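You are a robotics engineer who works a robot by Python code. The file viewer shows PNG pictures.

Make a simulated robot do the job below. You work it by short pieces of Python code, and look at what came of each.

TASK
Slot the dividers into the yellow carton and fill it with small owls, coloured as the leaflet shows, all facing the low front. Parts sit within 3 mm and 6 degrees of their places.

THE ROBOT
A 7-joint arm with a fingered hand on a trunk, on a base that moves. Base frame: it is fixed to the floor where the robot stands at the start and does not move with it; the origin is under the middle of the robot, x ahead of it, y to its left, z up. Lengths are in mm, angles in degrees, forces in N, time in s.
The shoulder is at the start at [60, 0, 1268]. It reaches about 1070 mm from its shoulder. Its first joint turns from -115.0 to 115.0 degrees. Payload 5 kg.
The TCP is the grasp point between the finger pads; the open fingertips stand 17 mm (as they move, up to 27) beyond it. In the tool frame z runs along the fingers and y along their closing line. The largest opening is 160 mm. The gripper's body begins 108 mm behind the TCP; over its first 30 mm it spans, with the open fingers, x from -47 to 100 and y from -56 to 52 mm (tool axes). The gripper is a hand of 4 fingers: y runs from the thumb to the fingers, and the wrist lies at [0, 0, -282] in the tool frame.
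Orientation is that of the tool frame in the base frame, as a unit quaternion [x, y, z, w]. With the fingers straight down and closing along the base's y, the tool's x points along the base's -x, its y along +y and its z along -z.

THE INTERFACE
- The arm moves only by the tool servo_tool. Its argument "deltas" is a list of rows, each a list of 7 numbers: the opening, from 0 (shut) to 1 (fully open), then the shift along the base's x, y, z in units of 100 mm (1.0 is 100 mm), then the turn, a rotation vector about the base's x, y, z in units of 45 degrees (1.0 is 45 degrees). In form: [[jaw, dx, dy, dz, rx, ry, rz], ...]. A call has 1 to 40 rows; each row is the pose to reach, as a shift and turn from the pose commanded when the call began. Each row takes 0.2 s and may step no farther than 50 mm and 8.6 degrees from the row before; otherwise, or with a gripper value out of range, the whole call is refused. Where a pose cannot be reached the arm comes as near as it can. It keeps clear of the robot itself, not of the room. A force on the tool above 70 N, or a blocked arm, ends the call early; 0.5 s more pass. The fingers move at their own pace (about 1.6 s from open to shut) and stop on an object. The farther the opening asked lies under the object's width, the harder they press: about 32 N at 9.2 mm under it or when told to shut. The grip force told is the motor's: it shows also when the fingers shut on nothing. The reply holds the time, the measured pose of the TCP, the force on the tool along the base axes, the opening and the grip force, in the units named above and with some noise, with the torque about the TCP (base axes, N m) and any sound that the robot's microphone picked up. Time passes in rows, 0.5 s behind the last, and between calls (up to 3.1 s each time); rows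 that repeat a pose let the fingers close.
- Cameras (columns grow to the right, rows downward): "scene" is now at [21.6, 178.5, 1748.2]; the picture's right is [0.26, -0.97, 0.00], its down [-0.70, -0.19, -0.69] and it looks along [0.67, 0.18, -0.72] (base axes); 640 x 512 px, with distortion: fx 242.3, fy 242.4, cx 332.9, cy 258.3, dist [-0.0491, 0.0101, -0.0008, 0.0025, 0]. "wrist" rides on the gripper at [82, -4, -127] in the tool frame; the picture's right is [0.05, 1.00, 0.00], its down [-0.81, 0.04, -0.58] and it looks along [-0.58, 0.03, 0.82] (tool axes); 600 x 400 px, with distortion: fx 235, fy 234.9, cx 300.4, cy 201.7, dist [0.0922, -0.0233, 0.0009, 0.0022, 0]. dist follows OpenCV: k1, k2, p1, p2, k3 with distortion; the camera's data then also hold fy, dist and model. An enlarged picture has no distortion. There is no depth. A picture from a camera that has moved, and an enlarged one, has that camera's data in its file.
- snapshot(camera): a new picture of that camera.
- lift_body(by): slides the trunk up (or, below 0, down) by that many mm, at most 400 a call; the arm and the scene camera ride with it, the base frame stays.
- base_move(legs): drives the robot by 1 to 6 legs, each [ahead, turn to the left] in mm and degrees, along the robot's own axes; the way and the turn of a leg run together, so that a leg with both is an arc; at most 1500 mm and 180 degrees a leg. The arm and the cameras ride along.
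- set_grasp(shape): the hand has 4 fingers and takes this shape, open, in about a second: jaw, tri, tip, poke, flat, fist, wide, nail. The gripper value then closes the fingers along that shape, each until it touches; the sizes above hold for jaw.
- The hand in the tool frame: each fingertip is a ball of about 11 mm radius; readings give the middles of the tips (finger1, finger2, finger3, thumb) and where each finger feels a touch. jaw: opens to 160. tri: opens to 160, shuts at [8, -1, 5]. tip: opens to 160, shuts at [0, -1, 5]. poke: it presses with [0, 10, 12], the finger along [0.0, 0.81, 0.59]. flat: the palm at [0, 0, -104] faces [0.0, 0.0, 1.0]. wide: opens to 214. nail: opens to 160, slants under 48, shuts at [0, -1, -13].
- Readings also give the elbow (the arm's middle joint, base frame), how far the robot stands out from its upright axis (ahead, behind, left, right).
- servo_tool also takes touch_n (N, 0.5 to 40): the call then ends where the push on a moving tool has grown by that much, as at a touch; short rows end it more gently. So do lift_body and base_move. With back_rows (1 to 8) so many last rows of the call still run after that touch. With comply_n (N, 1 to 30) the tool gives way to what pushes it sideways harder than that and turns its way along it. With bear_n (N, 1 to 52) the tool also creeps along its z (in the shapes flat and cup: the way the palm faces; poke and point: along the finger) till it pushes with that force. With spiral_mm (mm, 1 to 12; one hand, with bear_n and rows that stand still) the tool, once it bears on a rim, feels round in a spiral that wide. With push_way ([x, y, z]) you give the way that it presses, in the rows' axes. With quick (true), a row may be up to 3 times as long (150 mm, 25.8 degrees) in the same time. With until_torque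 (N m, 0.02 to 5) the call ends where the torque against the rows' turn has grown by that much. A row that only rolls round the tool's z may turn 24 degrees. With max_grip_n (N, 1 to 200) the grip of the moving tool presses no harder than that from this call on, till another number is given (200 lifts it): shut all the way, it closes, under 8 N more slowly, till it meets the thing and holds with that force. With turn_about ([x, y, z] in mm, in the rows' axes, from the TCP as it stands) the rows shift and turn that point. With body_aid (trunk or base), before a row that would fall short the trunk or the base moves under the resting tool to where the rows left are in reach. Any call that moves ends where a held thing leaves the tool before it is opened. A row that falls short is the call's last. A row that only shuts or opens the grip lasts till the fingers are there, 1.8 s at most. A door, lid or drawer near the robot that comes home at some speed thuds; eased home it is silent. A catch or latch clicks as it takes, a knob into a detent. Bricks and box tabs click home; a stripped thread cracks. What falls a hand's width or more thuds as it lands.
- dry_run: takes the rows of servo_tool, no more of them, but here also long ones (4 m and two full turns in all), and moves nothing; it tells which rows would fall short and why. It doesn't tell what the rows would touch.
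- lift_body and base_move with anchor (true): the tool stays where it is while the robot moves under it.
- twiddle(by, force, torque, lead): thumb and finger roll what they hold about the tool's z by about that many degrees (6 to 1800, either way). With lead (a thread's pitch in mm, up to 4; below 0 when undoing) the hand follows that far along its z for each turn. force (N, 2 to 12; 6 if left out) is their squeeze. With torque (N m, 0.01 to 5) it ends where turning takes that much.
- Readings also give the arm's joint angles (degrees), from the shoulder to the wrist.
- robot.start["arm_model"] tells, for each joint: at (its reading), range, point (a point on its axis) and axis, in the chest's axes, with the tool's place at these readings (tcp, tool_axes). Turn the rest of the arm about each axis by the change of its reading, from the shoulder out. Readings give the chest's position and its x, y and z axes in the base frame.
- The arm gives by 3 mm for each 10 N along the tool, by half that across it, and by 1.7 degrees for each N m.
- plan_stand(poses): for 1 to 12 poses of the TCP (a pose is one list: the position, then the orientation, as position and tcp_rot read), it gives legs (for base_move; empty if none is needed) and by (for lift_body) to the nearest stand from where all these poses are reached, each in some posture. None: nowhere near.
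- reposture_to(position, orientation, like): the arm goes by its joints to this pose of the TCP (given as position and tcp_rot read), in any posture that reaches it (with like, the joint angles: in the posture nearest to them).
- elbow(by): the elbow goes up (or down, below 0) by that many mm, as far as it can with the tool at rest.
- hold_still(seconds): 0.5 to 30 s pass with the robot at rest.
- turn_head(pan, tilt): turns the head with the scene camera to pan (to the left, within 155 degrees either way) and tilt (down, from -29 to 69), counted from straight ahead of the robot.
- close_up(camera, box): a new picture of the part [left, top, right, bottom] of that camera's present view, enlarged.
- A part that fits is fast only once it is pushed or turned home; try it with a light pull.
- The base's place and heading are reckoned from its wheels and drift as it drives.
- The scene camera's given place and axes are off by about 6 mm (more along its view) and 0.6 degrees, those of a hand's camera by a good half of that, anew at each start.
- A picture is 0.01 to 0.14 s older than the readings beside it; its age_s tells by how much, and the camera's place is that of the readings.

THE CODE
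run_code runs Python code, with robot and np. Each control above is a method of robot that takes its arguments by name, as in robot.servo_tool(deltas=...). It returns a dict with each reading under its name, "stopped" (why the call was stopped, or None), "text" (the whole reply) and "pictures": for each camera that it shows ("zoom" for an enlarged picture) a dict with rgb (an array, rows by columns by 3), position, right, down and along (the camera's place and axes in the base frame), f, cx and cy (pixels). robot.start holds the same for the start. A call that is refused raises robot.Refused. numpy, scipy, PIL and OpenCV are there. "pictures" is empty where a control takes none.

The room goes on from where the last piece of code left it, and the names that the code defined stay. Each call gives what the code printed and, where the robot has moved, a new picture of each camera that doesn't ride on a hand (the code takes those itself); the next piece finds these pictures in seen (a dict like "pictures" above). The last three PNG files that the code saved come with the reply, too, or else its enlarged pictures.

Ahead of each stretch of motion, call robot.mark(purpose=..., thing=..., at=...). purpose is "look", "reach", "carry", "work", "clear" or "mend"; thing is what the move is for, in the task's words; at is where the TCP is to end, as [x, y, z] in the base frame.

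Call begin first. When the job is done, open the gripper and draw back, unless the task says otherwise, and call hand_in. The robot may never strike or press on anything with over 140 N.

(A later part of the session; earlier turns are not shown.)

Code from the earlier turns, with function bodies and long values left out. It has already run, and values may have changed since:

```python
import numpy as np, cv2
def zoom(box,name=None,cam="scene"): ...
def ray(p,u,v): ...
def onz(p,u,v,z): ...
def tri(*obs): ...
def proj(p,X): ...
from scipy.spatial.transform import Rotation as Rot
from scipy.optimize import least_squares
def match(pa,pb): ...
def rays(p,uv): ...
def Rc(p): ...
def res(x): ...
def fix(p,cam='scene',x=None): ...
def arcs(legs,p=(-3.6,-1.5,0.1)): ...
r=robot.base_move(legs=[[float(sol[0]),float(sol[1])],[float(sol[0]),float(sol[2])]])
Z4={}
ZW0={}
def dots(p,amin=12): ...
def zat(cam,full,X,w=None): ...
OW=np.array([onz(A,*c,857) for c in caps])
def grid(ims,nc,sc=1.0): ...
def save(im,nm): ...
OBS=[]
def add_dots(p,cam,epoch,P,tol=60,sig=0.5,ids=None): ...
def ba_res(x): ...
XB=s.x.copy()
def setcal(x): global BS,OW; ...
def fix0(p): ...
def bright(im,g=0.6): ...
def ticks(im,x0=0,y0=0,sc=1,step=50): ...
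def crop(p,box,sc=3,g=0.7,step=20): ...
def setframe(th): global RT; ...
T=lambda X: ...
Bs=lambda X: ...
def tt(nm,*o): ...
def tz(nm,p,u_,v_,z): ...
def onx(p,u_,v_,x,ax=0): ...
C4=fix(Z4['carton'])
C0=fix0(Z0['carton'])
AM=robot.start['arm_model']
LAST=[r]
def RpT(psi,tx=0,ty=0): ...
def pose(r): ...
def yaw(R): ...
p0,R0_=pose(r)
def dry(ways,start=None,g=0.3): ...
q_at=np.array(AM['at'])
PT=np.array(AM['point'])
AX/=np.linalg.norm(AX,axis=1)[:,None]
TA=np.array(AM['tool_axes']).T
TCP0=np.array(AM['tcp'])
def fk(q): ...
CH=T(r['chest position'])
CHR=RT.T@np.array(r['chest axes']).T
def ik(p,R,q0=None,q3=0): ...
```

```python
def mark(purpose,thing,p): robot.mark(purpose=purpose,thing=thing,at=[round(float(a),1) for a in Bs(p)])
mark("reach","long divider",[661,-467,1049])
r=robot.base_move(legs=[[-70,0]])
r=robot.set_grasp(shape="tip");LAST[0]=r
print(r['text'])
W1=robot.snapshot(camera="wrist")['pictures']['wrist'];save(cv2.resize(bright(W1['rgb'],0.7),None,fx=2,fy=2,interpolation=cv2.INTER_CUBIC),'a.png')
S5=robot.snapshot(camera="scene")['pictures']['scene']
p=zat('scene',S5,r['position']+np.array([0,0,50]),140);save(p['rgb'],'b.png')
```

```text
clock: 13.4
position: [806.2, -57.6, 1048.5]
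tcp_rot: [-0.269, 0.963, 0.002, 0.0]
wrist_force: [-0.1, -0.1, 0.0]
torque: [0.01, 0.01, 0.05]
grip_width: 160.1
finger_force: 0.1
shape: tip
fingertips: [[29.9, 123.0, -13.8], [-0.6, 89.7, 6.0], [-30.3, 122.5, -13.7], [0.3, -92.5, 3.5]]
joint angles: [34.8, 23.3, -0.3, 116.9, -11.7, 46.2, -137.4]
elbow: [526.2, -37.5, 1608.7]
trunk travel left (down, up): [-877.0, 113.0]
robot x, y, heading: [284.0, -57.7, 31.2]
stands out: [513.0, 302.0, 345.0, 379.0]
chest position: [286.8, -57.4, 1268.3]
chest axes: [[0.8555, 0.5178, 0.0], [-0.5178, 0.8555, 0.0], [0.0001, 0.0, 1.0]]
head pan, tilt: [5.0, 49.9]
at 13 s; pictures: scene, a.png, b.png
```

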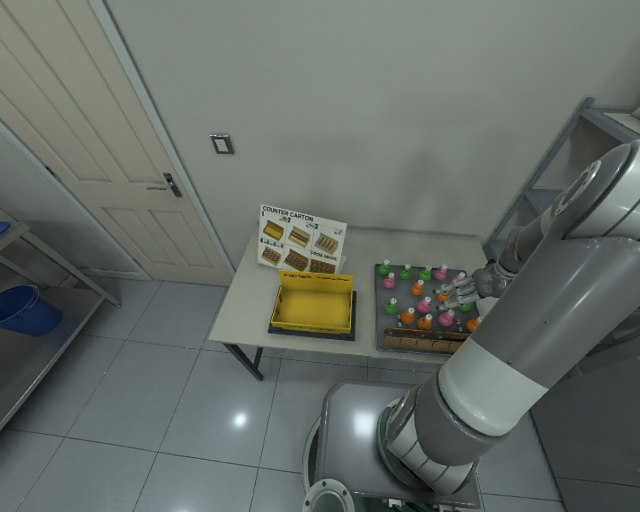

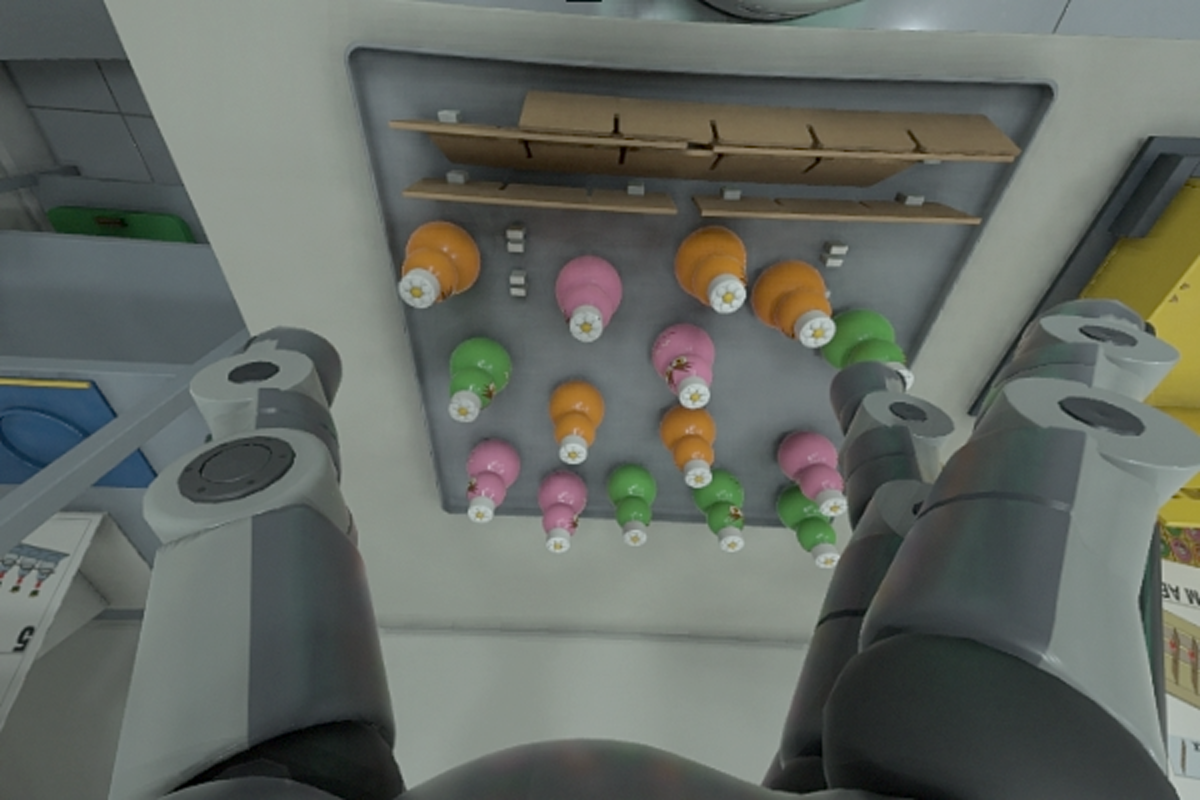

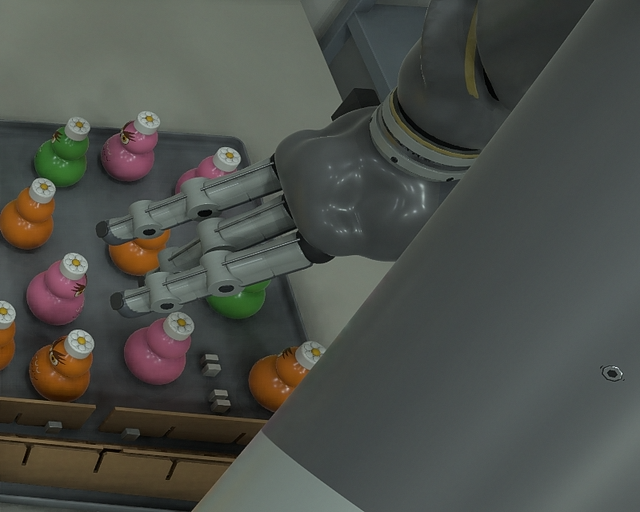

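```python
CH=T(r['chest position']);CHR=RT.T@np.array(r['chest axes']).T
ZWo2=[zat('wrist',W1,o-[0,0,15]) for o in OW]
Z5={}
Z5['t1']=zoom([370,255,476,340]);Z5['t2']=zoom([372,280,478,365]);Z5['carton']=zoom([260,262,366,347])
for i,p in enumerate(ZWo2): print(add_dots(p,'wrist',2,OW,70,ids=[i]),end=' ')
print(add_dots(Z5['t1'],'scene',2,OW,30),add_dots(Z5['t2'],'scene',2,OW,30))
def epoch_tf(b): return Rot.from_rotvec([0,0,b[2]/1000]).as_matrix(),np.array([b[0],b[1],0])
def ba_res(x):
    cs,cw,zc=x[:6],x[6:12],x[15]
    P=np.c_[x[16:46].reshape(-1,2),np.full(15,zc)]
    E={0:epoch_tf(x[12:15]),1:epoch_tf(x[46:49]),2:epoch_tf([0,0,0])}
    dR={'scene':Rot.from_rotvec(cs[:3]/1000).as_matrix(),'wrist':Rot.from_rotvec(cw[:3]/1000).as_matrix()}
    out=[]
    for cam,ep,p,d,i,sig in OBS:
        c=cs if cam=='scene' else cw
        if '_R' not in p: p['_R']=Rc(p)
        R=p['_R'];o=p['position']+R@c[3:];R=R@dR[cam]
        Rb,tb=E[ep];o=Rb@o+tb;R=Rb@R
        v=R.T@(P[i]-o)
        out+=list((v[:2]/v[2]-d[:2]/d[2])*p['f']/sig)
    return np.r_[out,res(cs)[:-6:7]*1.0,cs[:3]/7,cs[3:]/[4,4,6],cw[:3]/4,cw[3:]/[2.5,2.5,3.5],x[12:15]/30,x[46:49]/5]
s=least_squares(ba_res,np.r_[XB,0,0,0],loss='soft_l1')
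sd=np.sqrt(np.diag(np.linalg.inv(s.jac.T@s.jac)))
print(s.x[:16],s.x[46:]);print(sd[:16]);print(np.abs(s.fun[:2*len(OBS)]).mean(),np.abs(s.fun[:2*len(OBS)]).max())
XB=s.x.copy();setcal(XB)
print(T(OW))
ZW1={'l':zoom([420,25,540,105],None,'wrist'),'m':zoom([300,25,420,105],None,'wrist'),'r':zoom([165,20,285,100],None,'wrist')}
save(crop(ZW1['l'],(0,0,600,400),2,0.6,50),'a.png');save(crop(ZW1['r'],(0,0,600,400),2,0.6,50),'b.png');save(crop(ZW1['m'],(0,0,600,400),2,0.6,50),'c.png')
```

```text
1 1 1 1 1 1 1 1 1 1 1 1 0 1 1 12 6
[ -0.98   1.88  -5.25   7.48   2.94  -0.67   0.67  -5.13  -3.78   0.06  -4.26   0.27   7.95  -4.3   11.38 875.53] [-0.73 -0.21 -0.18]
[0.37 1.27 1.13 0.38 1.62 1.06 0.86 1.46 1.44 1.8  1.34 2.81 0.87 0.86 0.79 3.47]
0.3622766509905303 4.438635082010161
[[ 963.76 -229.13  875.53]
 [ 947.32 -325.66  875.53]
 [ 945.52 -419.73  875.53]
 [ 960.39 -494.28  875.53]
 [ 919.52 -566.15  875.53]
 [ 889.94 -247.03  875.53]
 [ 862.44 -371.85  875.53]
 [ 841.21 -481.61  875.53]
 [ 800.66 -568.37  875.53]
 [ 777.22 -389.24  875.53]
 [ 722.88 -474.39  875.53]
 [ 704.13 -586.73  875.53]
 [ 757.54 -246.72  875.53]
 [ 719.59 -314.87  875.53]
 [ 696.4  -381.12  875.53]]
at 13 s; pictures: a.png, b.png, c.png
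```

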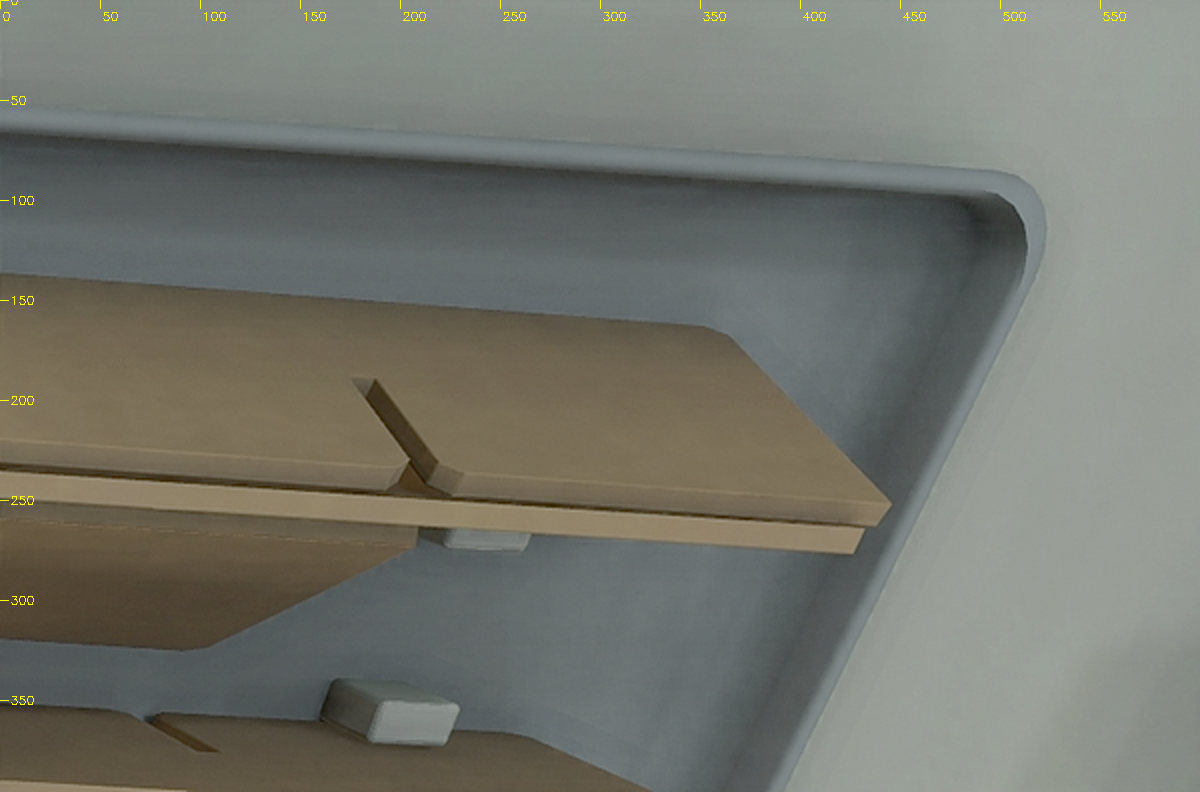

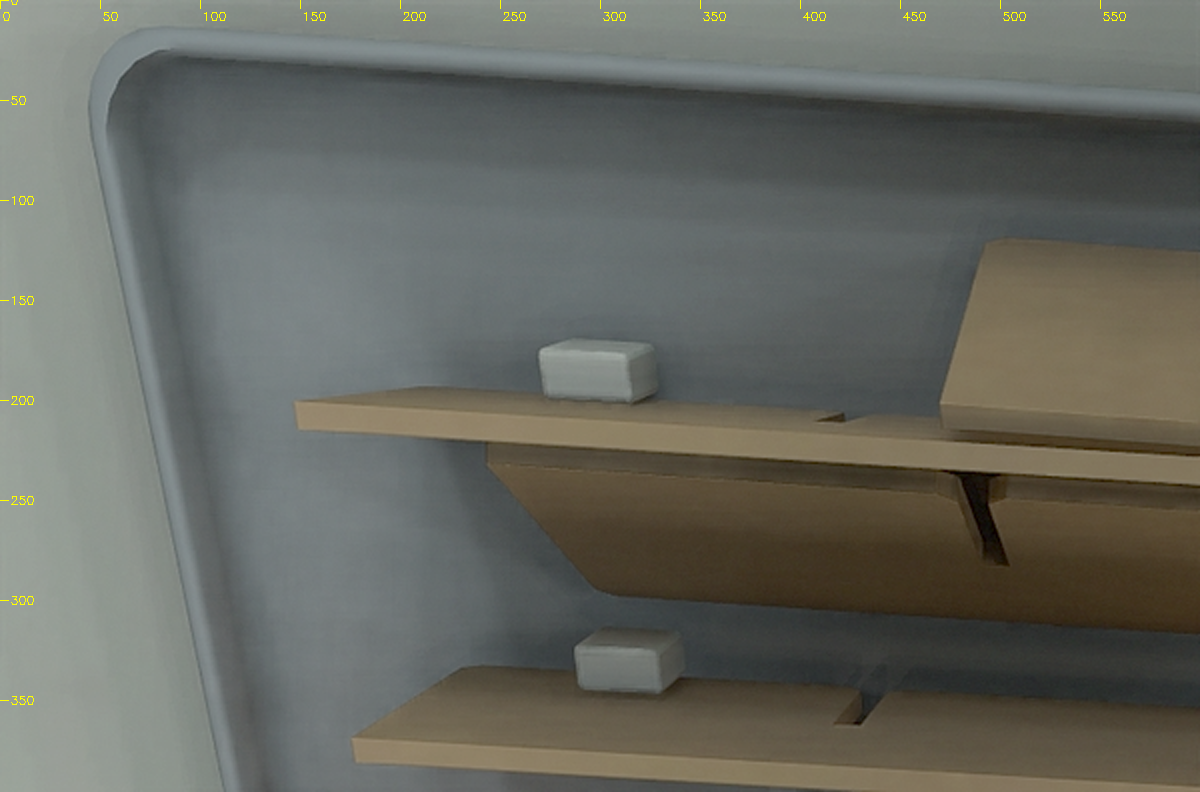

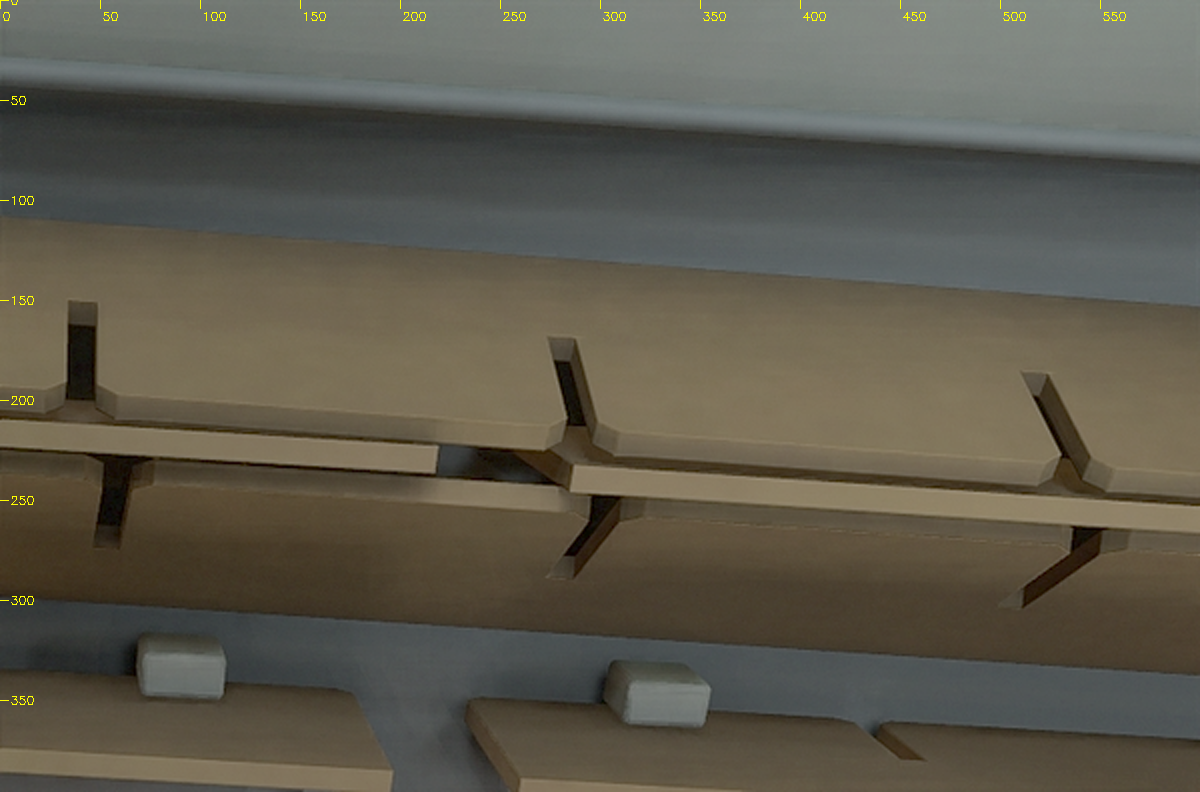

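```python
L=fix(ZW1['l'],'wrist');M=fix(ZW1['m'],'wrist');Rr=fix(ZW1['r'],'wrist')
tz('L1 top L outer',L,446,251.5,832.4);tz('L1 bot L',L,354,163,786.5);tz('SFL top L back',L,426,277,834)
tz('rim F inner top',L,300,84,795);tz('rim L inner top',L,455,265,795)
tz('rim F inner top',Rr,300,42,795);tz('rim R inner top',Rr,80,210,795);tz('rim R outer',Rr,71,210,793)
tz('L1 top R',Rr,470,201,832.4);tz('L1 bot R',Rr,500,119,786.5)
tz('SFR top R front',Rr,147.5,200,834);tz('SFR top R back',Rr,149,214.5,834)
tz('L2 top R',Rr,243.5,232,832)
tz('SFR L end front',M,219,222.5,834);tz('SFL R end front',M,286,232,834)
tz('L2 slot',M,297,255,832);tz('L2 slot',M,62,241,832)
tz('clip',Rr,270,175,800);tz('clip',Rr,313,177,800);tz('clip',Rr,313,200,800)
tz('SBR top R',Rr,176.5,368.5,834)
for p,R in [([600,-300,835],RpT(-180,-20)),([600,-613,825],RpT(-270)),([696,-60,850],RpT(-270)),([696,-60,850],RpT(90)),([622,-407,826],RpT(-90,0,-24)),([758,80,835],RpT(-90))]:
    q,e=ik(p,R);print(p,np.round(q),round(e,1),R[:,2])
print(dry([([640,-400,1000],RpT(-90,-10)),([600,-280,900],RpT(-180,-20)),([600,-280,835],RpT(-180,-20)),([600,-400,835],RpT(-180,-20)),([600,-500,900],RpT(-225,-10)),([600,-613,880],RpT(-270)),([600,-613,825],RpT(-270)),([600,-613,920],RpT(-270)),([620,-300,920],RpT(-270)),([696,-60,920],RpT(-270)),([696,-60,850],RpT(-270))]))
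```

```text
L1 top L outer [ 614.17 -213.4   832.4 ]
L1 bot L [ 598.94 -216.16  786.5 ]
SFL top L back [ 620.01 -216.56  834.  ]
rim F inner top [ 581.5  -244.77  795.  ]
rim L inner top [ 621.55 -180.83  795.  ]
rim F inner top [ 581.36 -567.79  795.  ]
rim R inner top [ 622.04 -632.34  795.  ]
rim R outer [ 622.41 -635.66  793.  ]
L1 top R [ 610.59 -520.74  832.4 ]
L1 bot R [ 595.63 -518.64  786.5 ]
SFR top R front [ 614.32 -598.73  834.  ]
SFR top R back [ 617.42 -598.98  834.  ]
L2 top R [ 620.26 -577.1   832.  ]
SFR L end front [ 614.69 -416.35  834.  ]
SFL R end front [ 615.89 -399.44  834.  ]
L2 slot [ 621.09 -395.3   832.  ]
L2 slot [ 621.06 -454.68  832.  ]
clip [ 610.62 -578.08  800.  ]
clip [ 610.48 -566.78  800.  ]
clip [ 615.81 -567.42  800.  ]
SBR top R [ 652.6 -598.8  834. ]
[600, -300, 835] [  1.  49.   0. 136.  83. -24.  19.] 0.0 [ 0.   -0.34 -0.94]
[600, -613, 825] [ 52.  55.   0. 102.  -7.  26. 121.] 0.0 [ 0.  0. -1.]
[696, -60, 850] [ -18.   47.    0.  119.   -4.   16. -166.] 0.0 [ 0.  0. -1.]
[696, -60, 850] [ -18.   47.    0.  119.   -4.   16. -166.] 0.0 [ 0.  0. -1.]
[622, -407, 826] [ 42.  52.   0. 136. -24. -35.  -2.] 0.0 [ 0.41  0.   -0.91]
[758, 80, 835] [-30.  56.  -0.  97.  -8.  31.  22.] 0.0 [ 0.  0. -1.]
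would fall short: row 2, 3, 4, 5, 6, 7, 8, 9 (row 2: joint 7 at its end (1 is at the shoulder); short by 28.0 mm and 47.0 degrees; another posture of the arm reaches the last pose; with body_aid the robot looks for a place from which the rows are in reach)
fingertips at the last pose, as now bent (base frame): [[538.0, 220.0, 864.0], [551.0, 263.0, 844.0], [507.0, 271.0, 864.0], [707.0, 357.0, 847.0]]
at 13 s; pictures: scene
```

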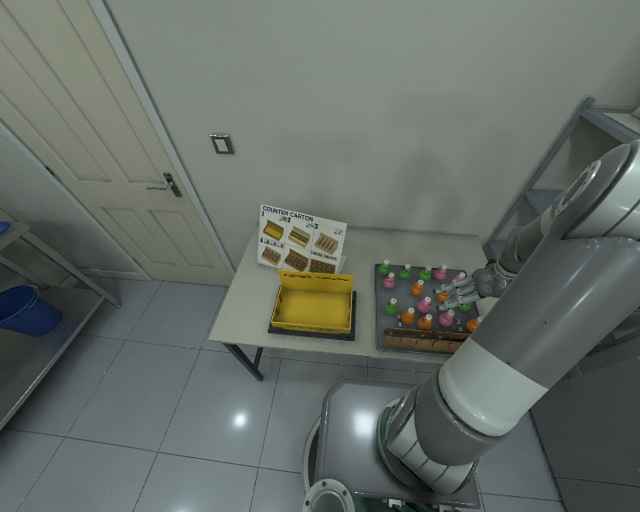

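```python
from scipy.spatial.transform import Slerp
ST={'p':pose(r)[0].copy(),'R':pose(r)[1].copy(),'g':1.0}
def rows_from(poses,start=None):
    p0,R0=start or (ST['p'],ST['R']);rows=[];prev=np.zeros(3)
    for p,R,g in poses:
        rv=Rot.from_matrix(RT@R@R0.T@RT.T).as_rotvec();a=np.linalg.norm(rv)
        if a>1e-6:
            c=[rv*(1+2*np.pi*k/a) for k in(-1,0,1)];rv=min(c,key=lambda v:np.linalg.norm(v-prev))
        prev=rv
        rows.append([float(np.clip(g,0,1)),*[float(v) for v in Bs(np.array(p)-p0)/100],*[float(v) for v in np.degrees(rv)/45]])
    return rows
def plan(ways,v=42,w=8.0,blend=40,vend=None,acc=16,start=None):
    """ways: (p,R,g[,vmax of the leg]); rounded corners, eased speed; returns poses per row"""
    s0=start or (ST['p'],ST['R'],ST['g'])
    W=[s0]+[x[:3] for x in ways];VL=[x[3] if len(x)>3 else v for x in ways]
    P=np.array([x[0] for x in W],float);Rs=Rot.from_matrix(np.array([x[1] for x in W]));G=np.array([x[2] for x in W],float);n=len(W)
    ang=np.degrees((Rs[1:]*Rs[:-1].inv()).magnitude())
    Ls=np.maximum(np.maximum(np.linalg.norm(np.diff(P,axis=0),axis=1),ang*v/w),1e-3);S=np.r_[0,np.cumsum(Ls)]
    sl=Slerp(S,Rs);ss=np.linspace(0,S[-1],max(50,int(S[-1]*2)))
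    def lin(s): 
        s=np.clip(s,0,S[-1]);return np.c_[[np.interp(s,S,P[:,k]) for k in range(3)]].T,sl(s).as_quat()
    pp,qq=lin(ss)
    for i in range(1,n-1):
        b=min(blend,Ls[i-1]/2,Ls[i]/2);m=abs(ss-S[i])<b
        if not m.any(): continue
        t=((ss[m]-S[i]+b)/(2*b))[:,None];(a,c,d),(qa,qc,qd)=lin(np.array([S[i]-b,S[i],S[i]+b]))
        qa=qa*np.sign(qa@qc);qd=qd*np.sign(qd@qc)
        pp[m]=(1-t)**2*a+2*t*(1-t)*c+t*t*d;qq[m]=(1-t)**2*qa+2*t*(1-t)*qc+t*t*qd
    RR=Rot.from_quat(qq)
    dl=np.linalg.norm(np.diff(pp,axis=0),axis=1);da=np.degrees((RR[1:]*RR[:-1].inv()).magnitude())
    ds=np.maximum(np.maximum(dl,da*v/w),1e-6)
    vm=np.array(VL,float)[np.clip(np.searchsorted(S,ss,side='right')-1,0,n-2)]
    vm[0]=min(vm[0],8);vm[-1]=min(vm[-1],vend or 5)
    for k in range(1,len(vm)): vm[k]=min(vm[k],np.sqrt(vm[k-1]**2+2*acc*ds[k-1]))
    for k in range(len(vm)-2,-1,-1): vm[k]=min(vm[k],np.sqrt(vm[k+1]**2+2*acc*ds[k]))
    tt_=np.r_[0,np.cumsum(2*ds/(vm[1:]+vm[:-1]))];N=max(1,int(np.ceil(tt_[-1]-1e-6)))
    tr=np.arange(1,N+1)*tt_[-1]/N;tr[-1]=tt_[-1]
    sr=np.interp(tr,tt_,ss);Rr_=Slerp(tt_,RR)(tr).as_matrix()
    return [(np.array([np.interp(t,tt_,pp[:,k]) for k in range(3)]),Rr_[j],float(np.interp(sr[j],S,G))) for j,t in enumerate(tr)]
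def brief(r):
    p,R=pose(r)
    tips=np.array(r['fingertips'])
    print('t',r['clock'],'p',p,'psi %.1f'%yaw(R),'z',R[:,2].round(3),'F',T(r['wrist_force']),'w',r['grip_width'],'gf',r['finger_force'],'stop:',r['stopped'])
    print('  q',r['joint angles'],'tips',tips.tolist(),{k:v for k,v in r.items() if any(s in k for s in('touch','sound','heard','mean'))})
def run(poses,show=True,**kw):
    while poses:
        k=len(poses) if len(poses)<=40 else min(40,(len(poses)+1)//2)
        ch,poses=poses[:k],poses[k:]
        r=robot.servo_tool(deltas=rows_from(ch),**kw);LAST[0]=r
        if r['stopped']:
            ST['p'],ST['R']=pose(r);ST['g']=ch[-1][2];break
        ST['p'],ST['R'],ST['g']=np.array(ch[-1][0],float),ch[-1][1],ch[-1][2]
    if show: brief(r)
    return r
def go(ways,show=True,hold=0,kw={},**pk):
    ps=plan(ways,**pk);ps+= [ps[-1]]*hold
    return run(ps,show,**kw)
def dry2(ways):
    ps=plan(ways,v=150,w=35,acc=1000);print(len(ps))
    print(robot.dry_run(deltas=rows_from(ps))['text'].split('fingertips')[0])
THUMB=np.array([0.3,-92.5,3.5])
Rpush=RpT(-180,-18,-4)
def at_thumb(X,R=Rpush): return np.array(X,float)-R@THUMB
print(at_thumb([601,-195,813]),at_thumb([601,-313,813]))
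dry2([([640,-400,1000],RpT(-90,-5),1),(at_thumb([601,-190,880]),Rpush,1),(at_thumb([601,-195,813]),Rpush,1),(at_thumb([601,-313,813]),Rpush,1),([600,-450,900],RpT(-200,-10),1),([600,-615,880],RpT(-270),.3),([600,-615,822],RpT(-270),.3),([590,-615,920],RpT(-270),0),([620,-300,920],RpT(-270),0),([696,-60,920],RpT(-270),0),([696,-60,850],RpT(-270),0)])
for q3 in(-20,-10,10,20): print(np.round(ik([696,-60,860],RpT(-270),q0=np.array([-18,47,0,119,0,16,190.]),q3=q3)[0]))
```

```text
[ 599.45 -281.9   844.86] [ 599.45 -399.9   844.86]
14
every row is in reach

[-36.  48. -20. 120.  41.  24. 152.]
[-27.  46. -10. 120.  22.  19. 170.]
[ -9.  46.  10. 120. -31.  19. 217.]
[ -0.  48.  20. 120. -53.  24. 233.]
at 13 s; pictures: scene
```

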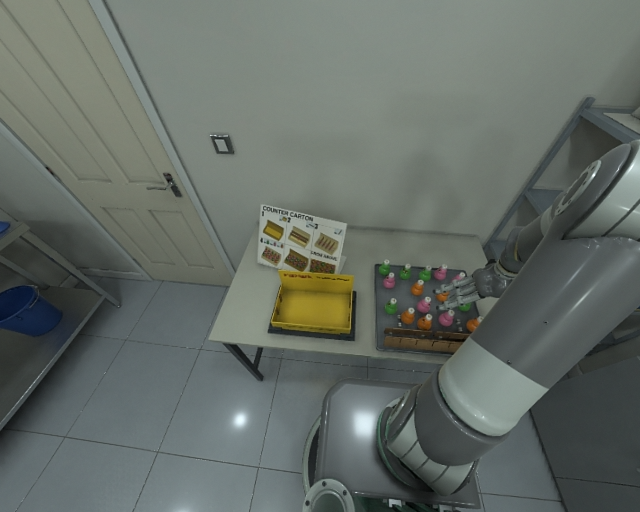

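```python
hov=at_thumb([601,-190,875])
mark("reach","long divider",hov)
r=go([(hov,Rpush,1)])
def wsnap(name=None,g=0.7):
    p=robot.snapshot(camera="wrist")['pictures']['wrist']
    if name: save(cv2.resize(bright(p['rgb'],g),None,fx=2,fy=2,interpolation=cv2.INTER_CUBIC),name)
    return p
W2=wsnap('a.png')
```

```text
t 17.5 p [ 620.42 -337.04  953.5 ] psi 120.0 z [-0.08 -0.27 -0.96] F [-0.5  -0.05  0.6 ] w 160.1 gf 0.0 stop: None
  q [54.6, 40.8, 48.4, 134.2, -88.6, 55.7, -172.8] tips [[29.9, 125.0, -14.6], [-0.6, 89.7, 6.0], [-29.7, 125.1, -15.7], [0.3, -92.5, 3.5]] {}
at 17 s; pictures: scene, a.png
```

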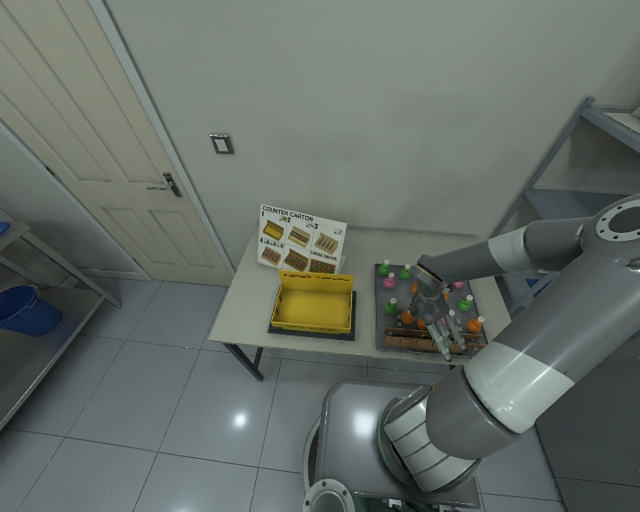

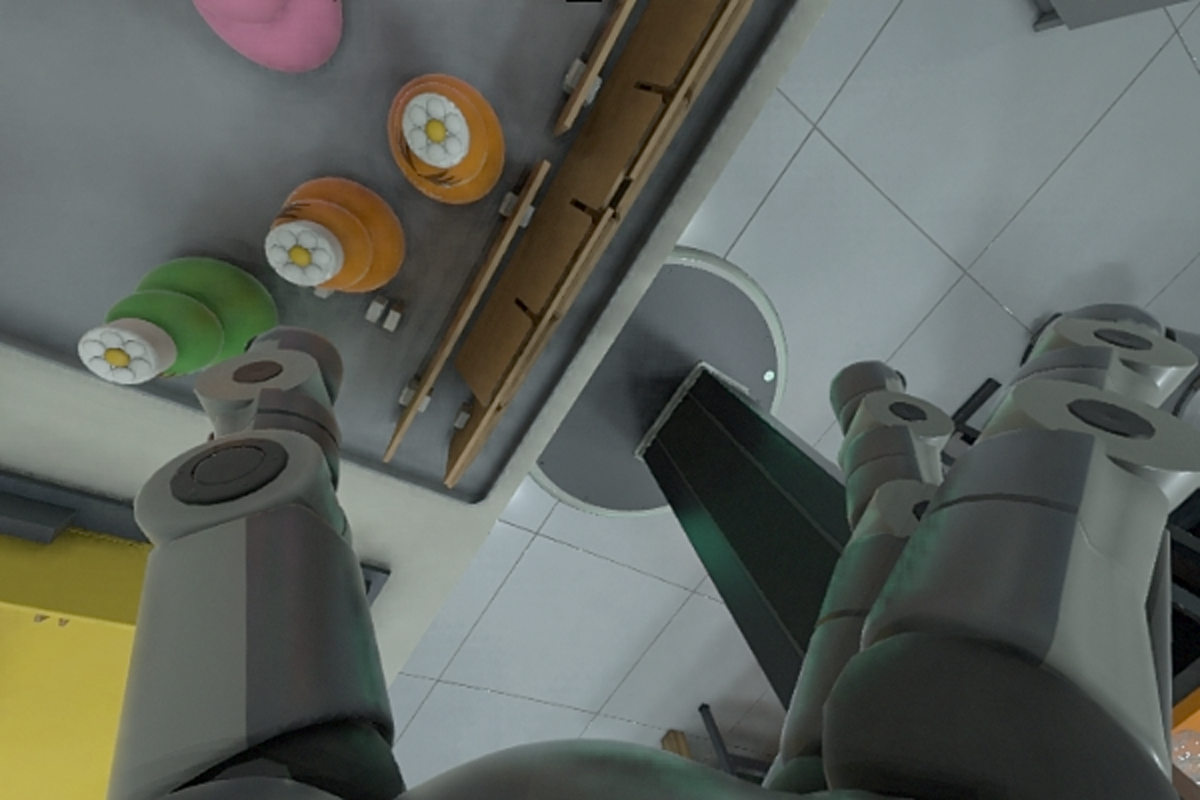

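```python
print(r['text'][-700:])
ST['p'],ST['R']=pose(r)
for i in (12,13,14):
    p=zat('wrist',W2,OW[i]);print(add_dots(p,'wrist',2,OW,90,ids=[i]),dots(p),proj(fix(p,'wrist'),OW[i]))
S6=robot.snapshot(camera="scene")['pictures']['scene']
Z6={'t1':zoom([372,258,478,343]),'t2':zoom([400,262,506,347]),'t3':zoom([385,285,491,370])}
for p in Z6.values(): print(add_dots(p,'scene',2,OW,15))
s=least_squares(ba_res,XB,loss='soft_l1')
sd=np.sqrt(np.diag(np.linalg.inv(s.jac.T@s.jac)))
print(s.x[:16],s.x[46:]);print(sd[:16]);print(np.abs(s.fun[:2*len(OBS)]).mean(),np.abs(s.fun[:2*len(OBS)]).max())
print(T(np.c_[s.x[16:46].reshape(-1,2),np.zeros(15)])[12:])
ZW2={'a':zoom([185,180,285,247],None,'wrist'),'b':zoom([250,50,350,117],None,'wrist')}
save(np.vstack([crop(ZW2['a'],(0,0,600,400),1.5,0.6,50),crop(ZW2['b'],(0,0,600,400),1.5,0.6,50)]),'a.png')
```

```text
60.1
finger_force: 0.0
shape: tip
fingertips: [[29.9, 125.0, -14.6], [-0.6, 89.7, 6.0], [-29.7, 125.1, -15.7], [0.3, -92.5, 3.5]]
joint angles: [54.6, 40.8, 48.4, 134.2, -88.6, 55.7, -172.8]
elbow: [600.0, -106.7, 1544.9]
out of reach, approached as far as the arm can: row 17 (row 17: joint 7 at its end (1 is at the shoulder); short by 5.0 mm and 4.0 degrees)
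joints allow a turn about the tool's z of: [350.0, 0.0]
trunk travel left (down, up): [-877.0, 113.0]
robot x, y, heading: [284.0, -57.7, 31.2]
stands out: [503.0, 302.0, 345.0, 345.0]
chest position: [286.3, -56.1, 1266.9]
chest axes: [[0.8555, 0.5178, 0.0], [-0.5178, 0.8555, 0.0005], [0.0003, -0.0005, 1.0]]
head pan, tilt: [5.0, 49.9]
1 [(np.float64(237.06435055195428), np.float64(204.21379340768843), np.int32(2799))] [[295.41 199.17]]
1 [(np.float64(243.3271784341763), np.float64(202.51991166225702), np.int32(2578))] [[295.84 198.43]]
0 [] [[298.49 193.83]]
6
4
4
[ -1.01  -2.6   -9.27   7.08   3.17  -0.89   0.77  -1.42  -8.32   3.17  -2.58   1.4    7.06  -5.5   11.15 875.77] [-0.98  0.03 -0.12]
[0.34 0.28 0.18 0.37 1.38 1.02 0.8  0.87 0.61 0.45 1.15 1.6  0.31 0.62 0.66 2.15]
0.4119428062809626 4.864308533705827
[[ 758.09 -242.52    0.  ]
 [ 720.39 -310.8     0.  ]
 [ 697.61 -377.14    0.  ]]
at 17 s; pictures: a.png
```

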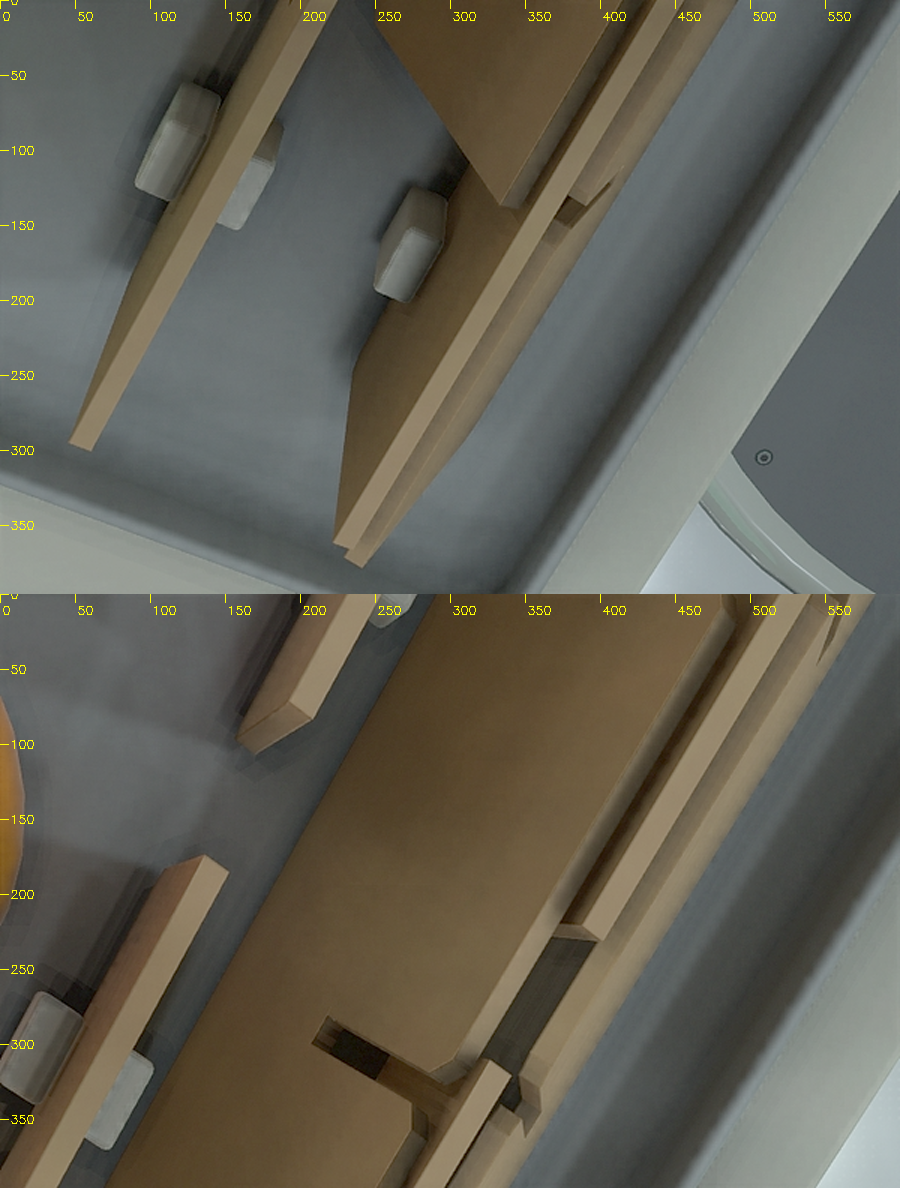

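```python
from scipy.sparse import lil_matrix
def addpt(name,cam,ep,p,u_,v_,sig=0.8): OBS.append((cam,ep,p,rays(p,[u_,v_])[0],name,sig))
p=zat('wrist',W2,OW[14]+Bs([0,4,0]),120);print(dots(p,12))
def dots_big(p): 
    q=dict(p);q['rgb']=cv2.resize(p['rgb'],None,fx=0.5,fy=0.5,interpolation=cv2.INTER_AREA)
    return [(2*u_+0.5,2*v_+0.5,4*a) for u_,v_,a in dots(q)]
d=dots(p) or dots_big(p);addpt(14,'wrist',2,p,*d[0][:2],0.6)
for nm,lst in {
 'SBL_Lb':[('scene',1,Z4['div'],88,144),('wrist',1,ZW0['dl'],376,262),('wrist',2,ZW2['a'],45.5,295)],
 'SBL_Rb':[('scene',1,Z4['div'],444,175.5),('wrist',1,ZW0['dm'],398,228.5),('wrist',2,ZW2['b'],136.5,173.5)],
 'SBR_Lb':[('scene',1,Z4['div'],478.5,179),('wrist',1,ZW0['dm'],318,222.5),('wrist',2,ZW2['b'],192,72)],
 'SFL_Lb':[('scene',1,Z4['div'],91,214.5),('wrist',1,ZW0['dl'],477,51.5),('wrist',2,ZW1['l'],426,277),('wrist',2,ZW2['a'],222,362)],
 'L1_Lo':[('wrist',1,ZW0['dl'],502.5,17.5),('wrist',2,ZW1['l'],446,251.5),('wrist',2,ZW2['a'],241,378.5)],
 'SFL_Rf':[('wrist',2,ZW1['m'],286,232),('wrist',2,ZW2['b'],340.5,321)],
 'SFR_Lf':[('wrist',2,ZW1['m'],219,222.5),('wrist',2,ZW2['b'],399,231.5)],
 'L2_Lo':[('wrist',1,ZW0['dl'],197,54.5),('wrist',2,ZW1['l'],208,274),('wrist',2,ZW2['a'],333,137)]}.items():
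    for o in lst: addpt(nm,*o)
PTS={}
def vkey(cam,p): return (cam,)+tuple(np.round(p['position']/4))+tuple(np.round(p['along']*20))
def BA(verbose=True,sp=0.5,sr=0.6):
    global XB,OW,VIEWC
    ids=sorted({o[4] for o in OBS if isinstance(o[4],str)})
    vk=[];vi=[]
    for cam,ep,p,*_ in OBS:
        if '_R' not in p: p['_R']=Rc(p)
        for j,(c,q) in enumerate(vk):
            if c==cam and np.linalg.norm(q['position']-p['position'])<0.3 and abs(q['_R']-p['_R']).max()<1e-3: break
        else: vk.append((cam,p));j=len(vk)-1
        vi.append(j)
    vi=np.array(vi);nv=len(vk)
    for nm in ids:
        if nm not in PTS: PTS[nm]=tri(*[(fix(o[2],o[0]),*proj(o[2],o[2]['position']+o[2]['_R']@o[3])[0]) for o in OBS if o[4]==nm])[0]
    pi=np.array([15+ids.index(o[4]) if isinstance(o[4],str) else o[4] for o in OBS])
    isw=np.array([o[0]=='wrist' for o in OBS]);ep=np.array([o[1] for o in OBS])
    R0=np.array([o[2]['_R'] for o in OBS]);O0=np.array([o[2]['position'] for o in OBS]);Dd=np.array([o[3][:2]/o[3][2] for o in OBS]);Wt=np.array([o[2]['f']/o[5] for o in OBS])
    def f(x):
        P=np.r_[np.c_[x[16:46].reshape(-1,2),np.full(15,x[15])],x[49:49+3*len(ids)].reshape(-1,3)]
        V=x[49+3*len(ids):].reshape(-1,6);C=np.where(isw[:,None],x[6:12],x[:6])+V[vi]
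        o=O0+np.einsum('nij,nj->ni',R0,C[:,3:]);R=R0@Rot.from_rotvec(C[:,:3]/1000).as_matrix()
        E=np.array([x[12:15],x[46:49],[0,0,0]])[ep];Rb=Rot.from_rotvec(np.c_[np.zeros((len(E),2)),E[:,2]/1000]).as_matrix()
        o=np.einsum('nij,nj->ni',Rb,o)+np.c_[E[:,:2],np.zeros(len(E))];R=Rb@R
        v=np.einsum('nji,nj->ni',R,P[pi]-o)
        e=((v[:,:2]/v[:,2:]-Dd)*Wt[:,None]).ravel()
        return np.r_[e,(x[:6]-[-1.3,1.6,-5.9,6.8,3.5,0.3])/[1,4,4,1.5,3,5],x[6:9]/5,x[9:12]/[3,3,3.5],x[12:15]/30,x[46:49]/5,(V/([sr]*3+[sp]*3)).ravel()]
    s=least_squares(f,np.r_[XB[:49],np.array([PTS[i] for i in ids]).ravel(),np.zeros(6*nv)],loss='soft_l1',f_scale=2)
    sd=np.sqrt(np.diag(np.linalg.inv(s.jac.T@s.jac)))
    XB=s.x[:49].copy();setcal(XB)
    for k,nm in enumerate(ids): PTS[nm]=s.x[49+3*k:52+3*k]
    e=s.fun[:2*len(OBS)].reshape(-1,2)
    if verbose:
        print('scene',XB[:6],sd[:6]);print('wrist',XB[6:12],sd[6:12]);print('capz',XB[15],sd[15],'res',abs(e).mean(),[(OBS[i][0],OBS[i][4],e[i].round(1).tolist()) for i in np.where(abs(e).max(1)>2.5)[0]])
        print('view dev rms',np.sqrt((s.x[49+3*len(ids):].reshape(-1,6)**2).mean(0)),nv)
    return s
s=BA()
for k,v in PTS.items(): print(k,T(v))
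```

```text
[(np.float64(264.20197890025577), np.float64(167.39091432225064), np.int32(2264))]
scene [-1.51 -1.61 -9.05  6.45  2.32 -0.8 ] [0.63 1.05 1.12 0.75 1.68 1.86]
wrist [ 1.64 -1.06 -8.35  3.07 -1.92  0.66] [0.69 1.21 1.33 0.7  1.54 2.24]
capz 876.7454696618996 2.9823838058769323 res 0.1748591773447893 [('scene', 4, [3.2, 3.1])]
view dev rms [0.12 0.16 0.13 0.07 0.08 0.1 ] 9
L1_Lo [ 614.18 -209.87  833.34]
L2_Lo [ 623.18 -267.16  831.87]
SBL_Lb [ 656.24 -213.27  835.6 ]
SBL_Rb [ 657.01 -395.69  835.75]
SBR_Lb [ 656.97 -412.76  835.03]
SFL_Lb [ 619.9  -213.3   835.46]
SFL_Rf [ 616.99 -395.88  834.99]
SFR_Lf [ 616.08 -412.83  834.15]
at 17 s; pictures: 115_zoom.png
```

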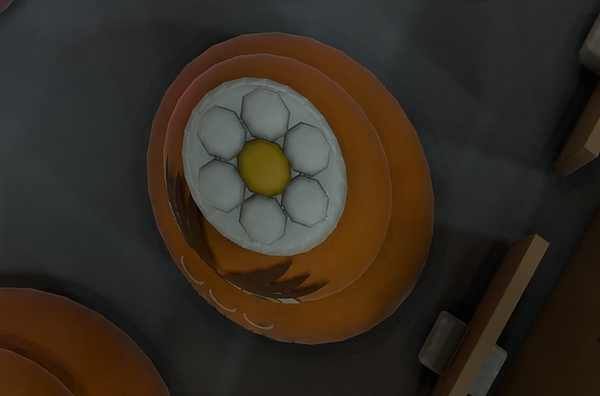

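```python
def decomp(R,near):
    z=R[:,2];ax=np.cross([0,0,-1.],z);a=np.arctan2(np.linalg.norm(ax),-z[2])
    rv=ax/max(np.linalg.norm(ax),1e-12)*a
    ps=yaw(Rot.from_rotvec(-rv).as_matrix()@R);ps+=360*round((near-ps)/360)
    return np.array([ps,*np.degrees(rv[:2])])
def sync(r,near=None):
    ST['p'],ST['R']=pose(r);ST['a']=decomp(ST['R'],ST['a'][0] if near is None else near)
sync(r,120)
def A3(a): return np.array([a,0,0.]) if np.isscalar(a) else np.array(a,float)
def plan(ways,v=42,w=8.0,blend=40,vend=None,acc=16,v0=8):
    W=[(ST['p'],ST['a'],ST['g'])]+[x[:3] for x in ways];VL=[x[3] if len(x)>3 else v for x in ways];n=len(W)
    X=np.array([np.r_[x[0],A3(x[1])] for x in W]);G=np.array([x[2] for x in W],float)
    def met(d): return np.maximum(np.linalg.norm(d[:,:3],axis=1),np.linalg.norm(d[:,3:],axis=1)*v/w)
    Ls=np.maximum(met(np.diff(X,axis=0)),1e-3);S=np.r_[0,np.cumsum(Ls)]
    ss=np.linspace(0,S[-1],max(50,int(S[-1]*2)))
    lin=lambda s:np.array([np.interp(s,S,X[:,k]) for k in range(6)]).T
    xx=lin(ss)
    for i in range(1,n-1):
        b=min(blend,Ls[i-1]/2,Ls[i]/2);m=abs(ss-S[i])<b
        if not m.any(): continue
        t=((ss[m]-S[i]+b)/(2*b))[:,None];a,c,d=lin(np.array([S[i]-b,S[i],S[i]+b]))
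        xx[m]=(1-t)**2*a+2*t*(1-t)*c+t*t*d
    RR=Rot.from_rotvec(np.radians(np.c_[xx[:,4:6],np.zeros(len(xx))]))*Rot.from_euler('z',xx[:,3:4],degrees=True)
    ds=np.maximum(np.maximum(np.linalg.norm(np.diff(xx[:,:3],axis=0),axis=1),np.degrees((RR[1:]*RR[:-1].inv()).magnitude())*v/w),1e-6)
    vm=np.array(VL,float)[np.clip(np.searchsorted(S,ss,side='right')-1,0,n-2)]
    vm[0]=min(vm[0],v0);vm[-1]=min(vm[-1],vend or 5)
    for k in range(1,len(vm)): vm[k]=min(vm[k],np.sqrt(vm[k-1]**2+2*acc*ds[k-1]))
    for k in range(len(vm)-2,-1,-1): vm[k]=min(vm[k],np.sqrt(vm[k+1]**2+2*acc*ds[k]))
    tt_=np.r_[0,np.cumsum(2*ds/(vm[1:]+vm[:-1]))];N=max(1,int(np.ceil(tt_[-1]-1e-6)))
    tr=np.arange(1,N+1)*tt_[-1]/N;tr[-1]=tt_[-1];sr=np.interp(tr,tt_,ss)
    Y=np.array([np.interp(tr,tt_,xx[:,k]) for k in range(6)]).T
    return [(y[:3],RpT(*y[3:]),float(np.interp(sr[j],S,G)),y[3:]) for j,y in enumerate(Y)]
_rows=rows_from
def rows_from(poses,start=None): return _rows([x[:3] for x in poses],start)
def run(poses,show=True,**kw):
    while poses:
        # at most 40 rows and under half a turn per call
        k=len(poses) if len(poses)<=40 else min(40,(len(poses)+1)//2)
        ch,poses=poses[:k],poses[k:]
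        r=robot.servo_tool(deltas=rows_from(ch),**kw);LAST[0]=r
        short='out of reach' in r['text']
        if r['stopped'] or short:
            pm=pose(r)[0];near=min(ch,key=lambda x:np.linalg.norm(x[0]-pm)+300*np.linalg.norm(x[1]-pose(r)[1]))
            sync(r,near[3][0]);ST['g']=near[2]
            if short: print([l for l in r['text'].split('\n') if 'out of reach' in l]);r['stopped']=r['stopped'] or 'short'
            break
        ST['p'],ST['R'],ST['g'],ST['a']=np.array(ch[-1][0],float),ch[-1][1],ch[-1][2],np.array(ch[-1][3])
    if show: brief(r)
    return r
def dry2(ways):
    ps=plan(ways,v=100,w=20,acc=1000,vend=100,v0=100)
    print(len(ps),robot.dry_run(deltas=rows_from(ps))['text'].split('fingertips')[0])
L=fix(ZW1['l'],'wrist');M=fix(ZW1['m'],'wrist');Rr=fix(ZW1['r'],'wrist')
tz('rim R inner',Rr,80,210,796);tz('rim F inner',Rr,300,42,796);tz('L1 top R',Rr,470,201,833.3);tz('SFR top R front',Rr,147.5,200,834.5);tz('clip',Rr,270,175,801)
APUSH=(-180,-18,-4)
ways=[([625,-330,960],(0,-5,0),1),(at_thumb([601.5,-187,875]),APUSH,1)]
dry2(ways);ps=plan(ways);print(len(ps),np.array(rows_from(ps))[[0,10,20,-2,-1]])
```

```text
rim R inner [ 624.59 -628.67  796.  ]
rim F inner [ 583.54 -564.4   796.  ]
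L1 top R [ 612.52 -517.21  833.3 ]
SFR top R front [ 616.77 -595.33  834.5 ]
clip [ 612.85 -574.51  801.  ]
16 every row is in reach

40 [[ 1.    0.    0.    0.    0.01 -0.02 -0.06]
 [ 1.    0.    0.06  0.04  0.25 -0.34 -1.74]
 [ 1.   -0.1   0.16 -0.05  0.32 -0.67 -3.47]
 [ 1.   -0.5   0.43 -0.46  0.75 -0.83 -6.56]
 [ 1.   -0.5   0.43 -0.47  0.77 -0.78 -6.62]]
at 17 s; pictures: scene
```

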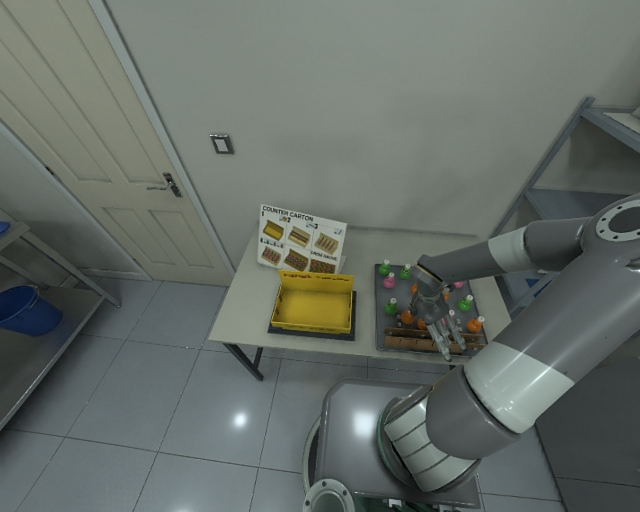

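```python
mark("mend","long divider",ways[-1][0])
r=go(ways)
W3=wsnap('a.png')
```

```text
t 25.8 p [ 601.54 -272.8   905.8 ] psi 179.1 z [ 0.07 -0.31 -0.95] F [-0.52 -0.86 -0.7 ] w 160.1 gf 0.0 stop: None
  q [44.1, 48.0, 45.7, 143.4, -115.5, 58.2, 163.3] tips [[29.9, 125.0, -14.6], [-0.6, 89.7, 6.0], [-29.7, 125.1, -15.7], [0.3, -92.5, 3.5]] {}
at 26 s; pictures: scene, a.png
```

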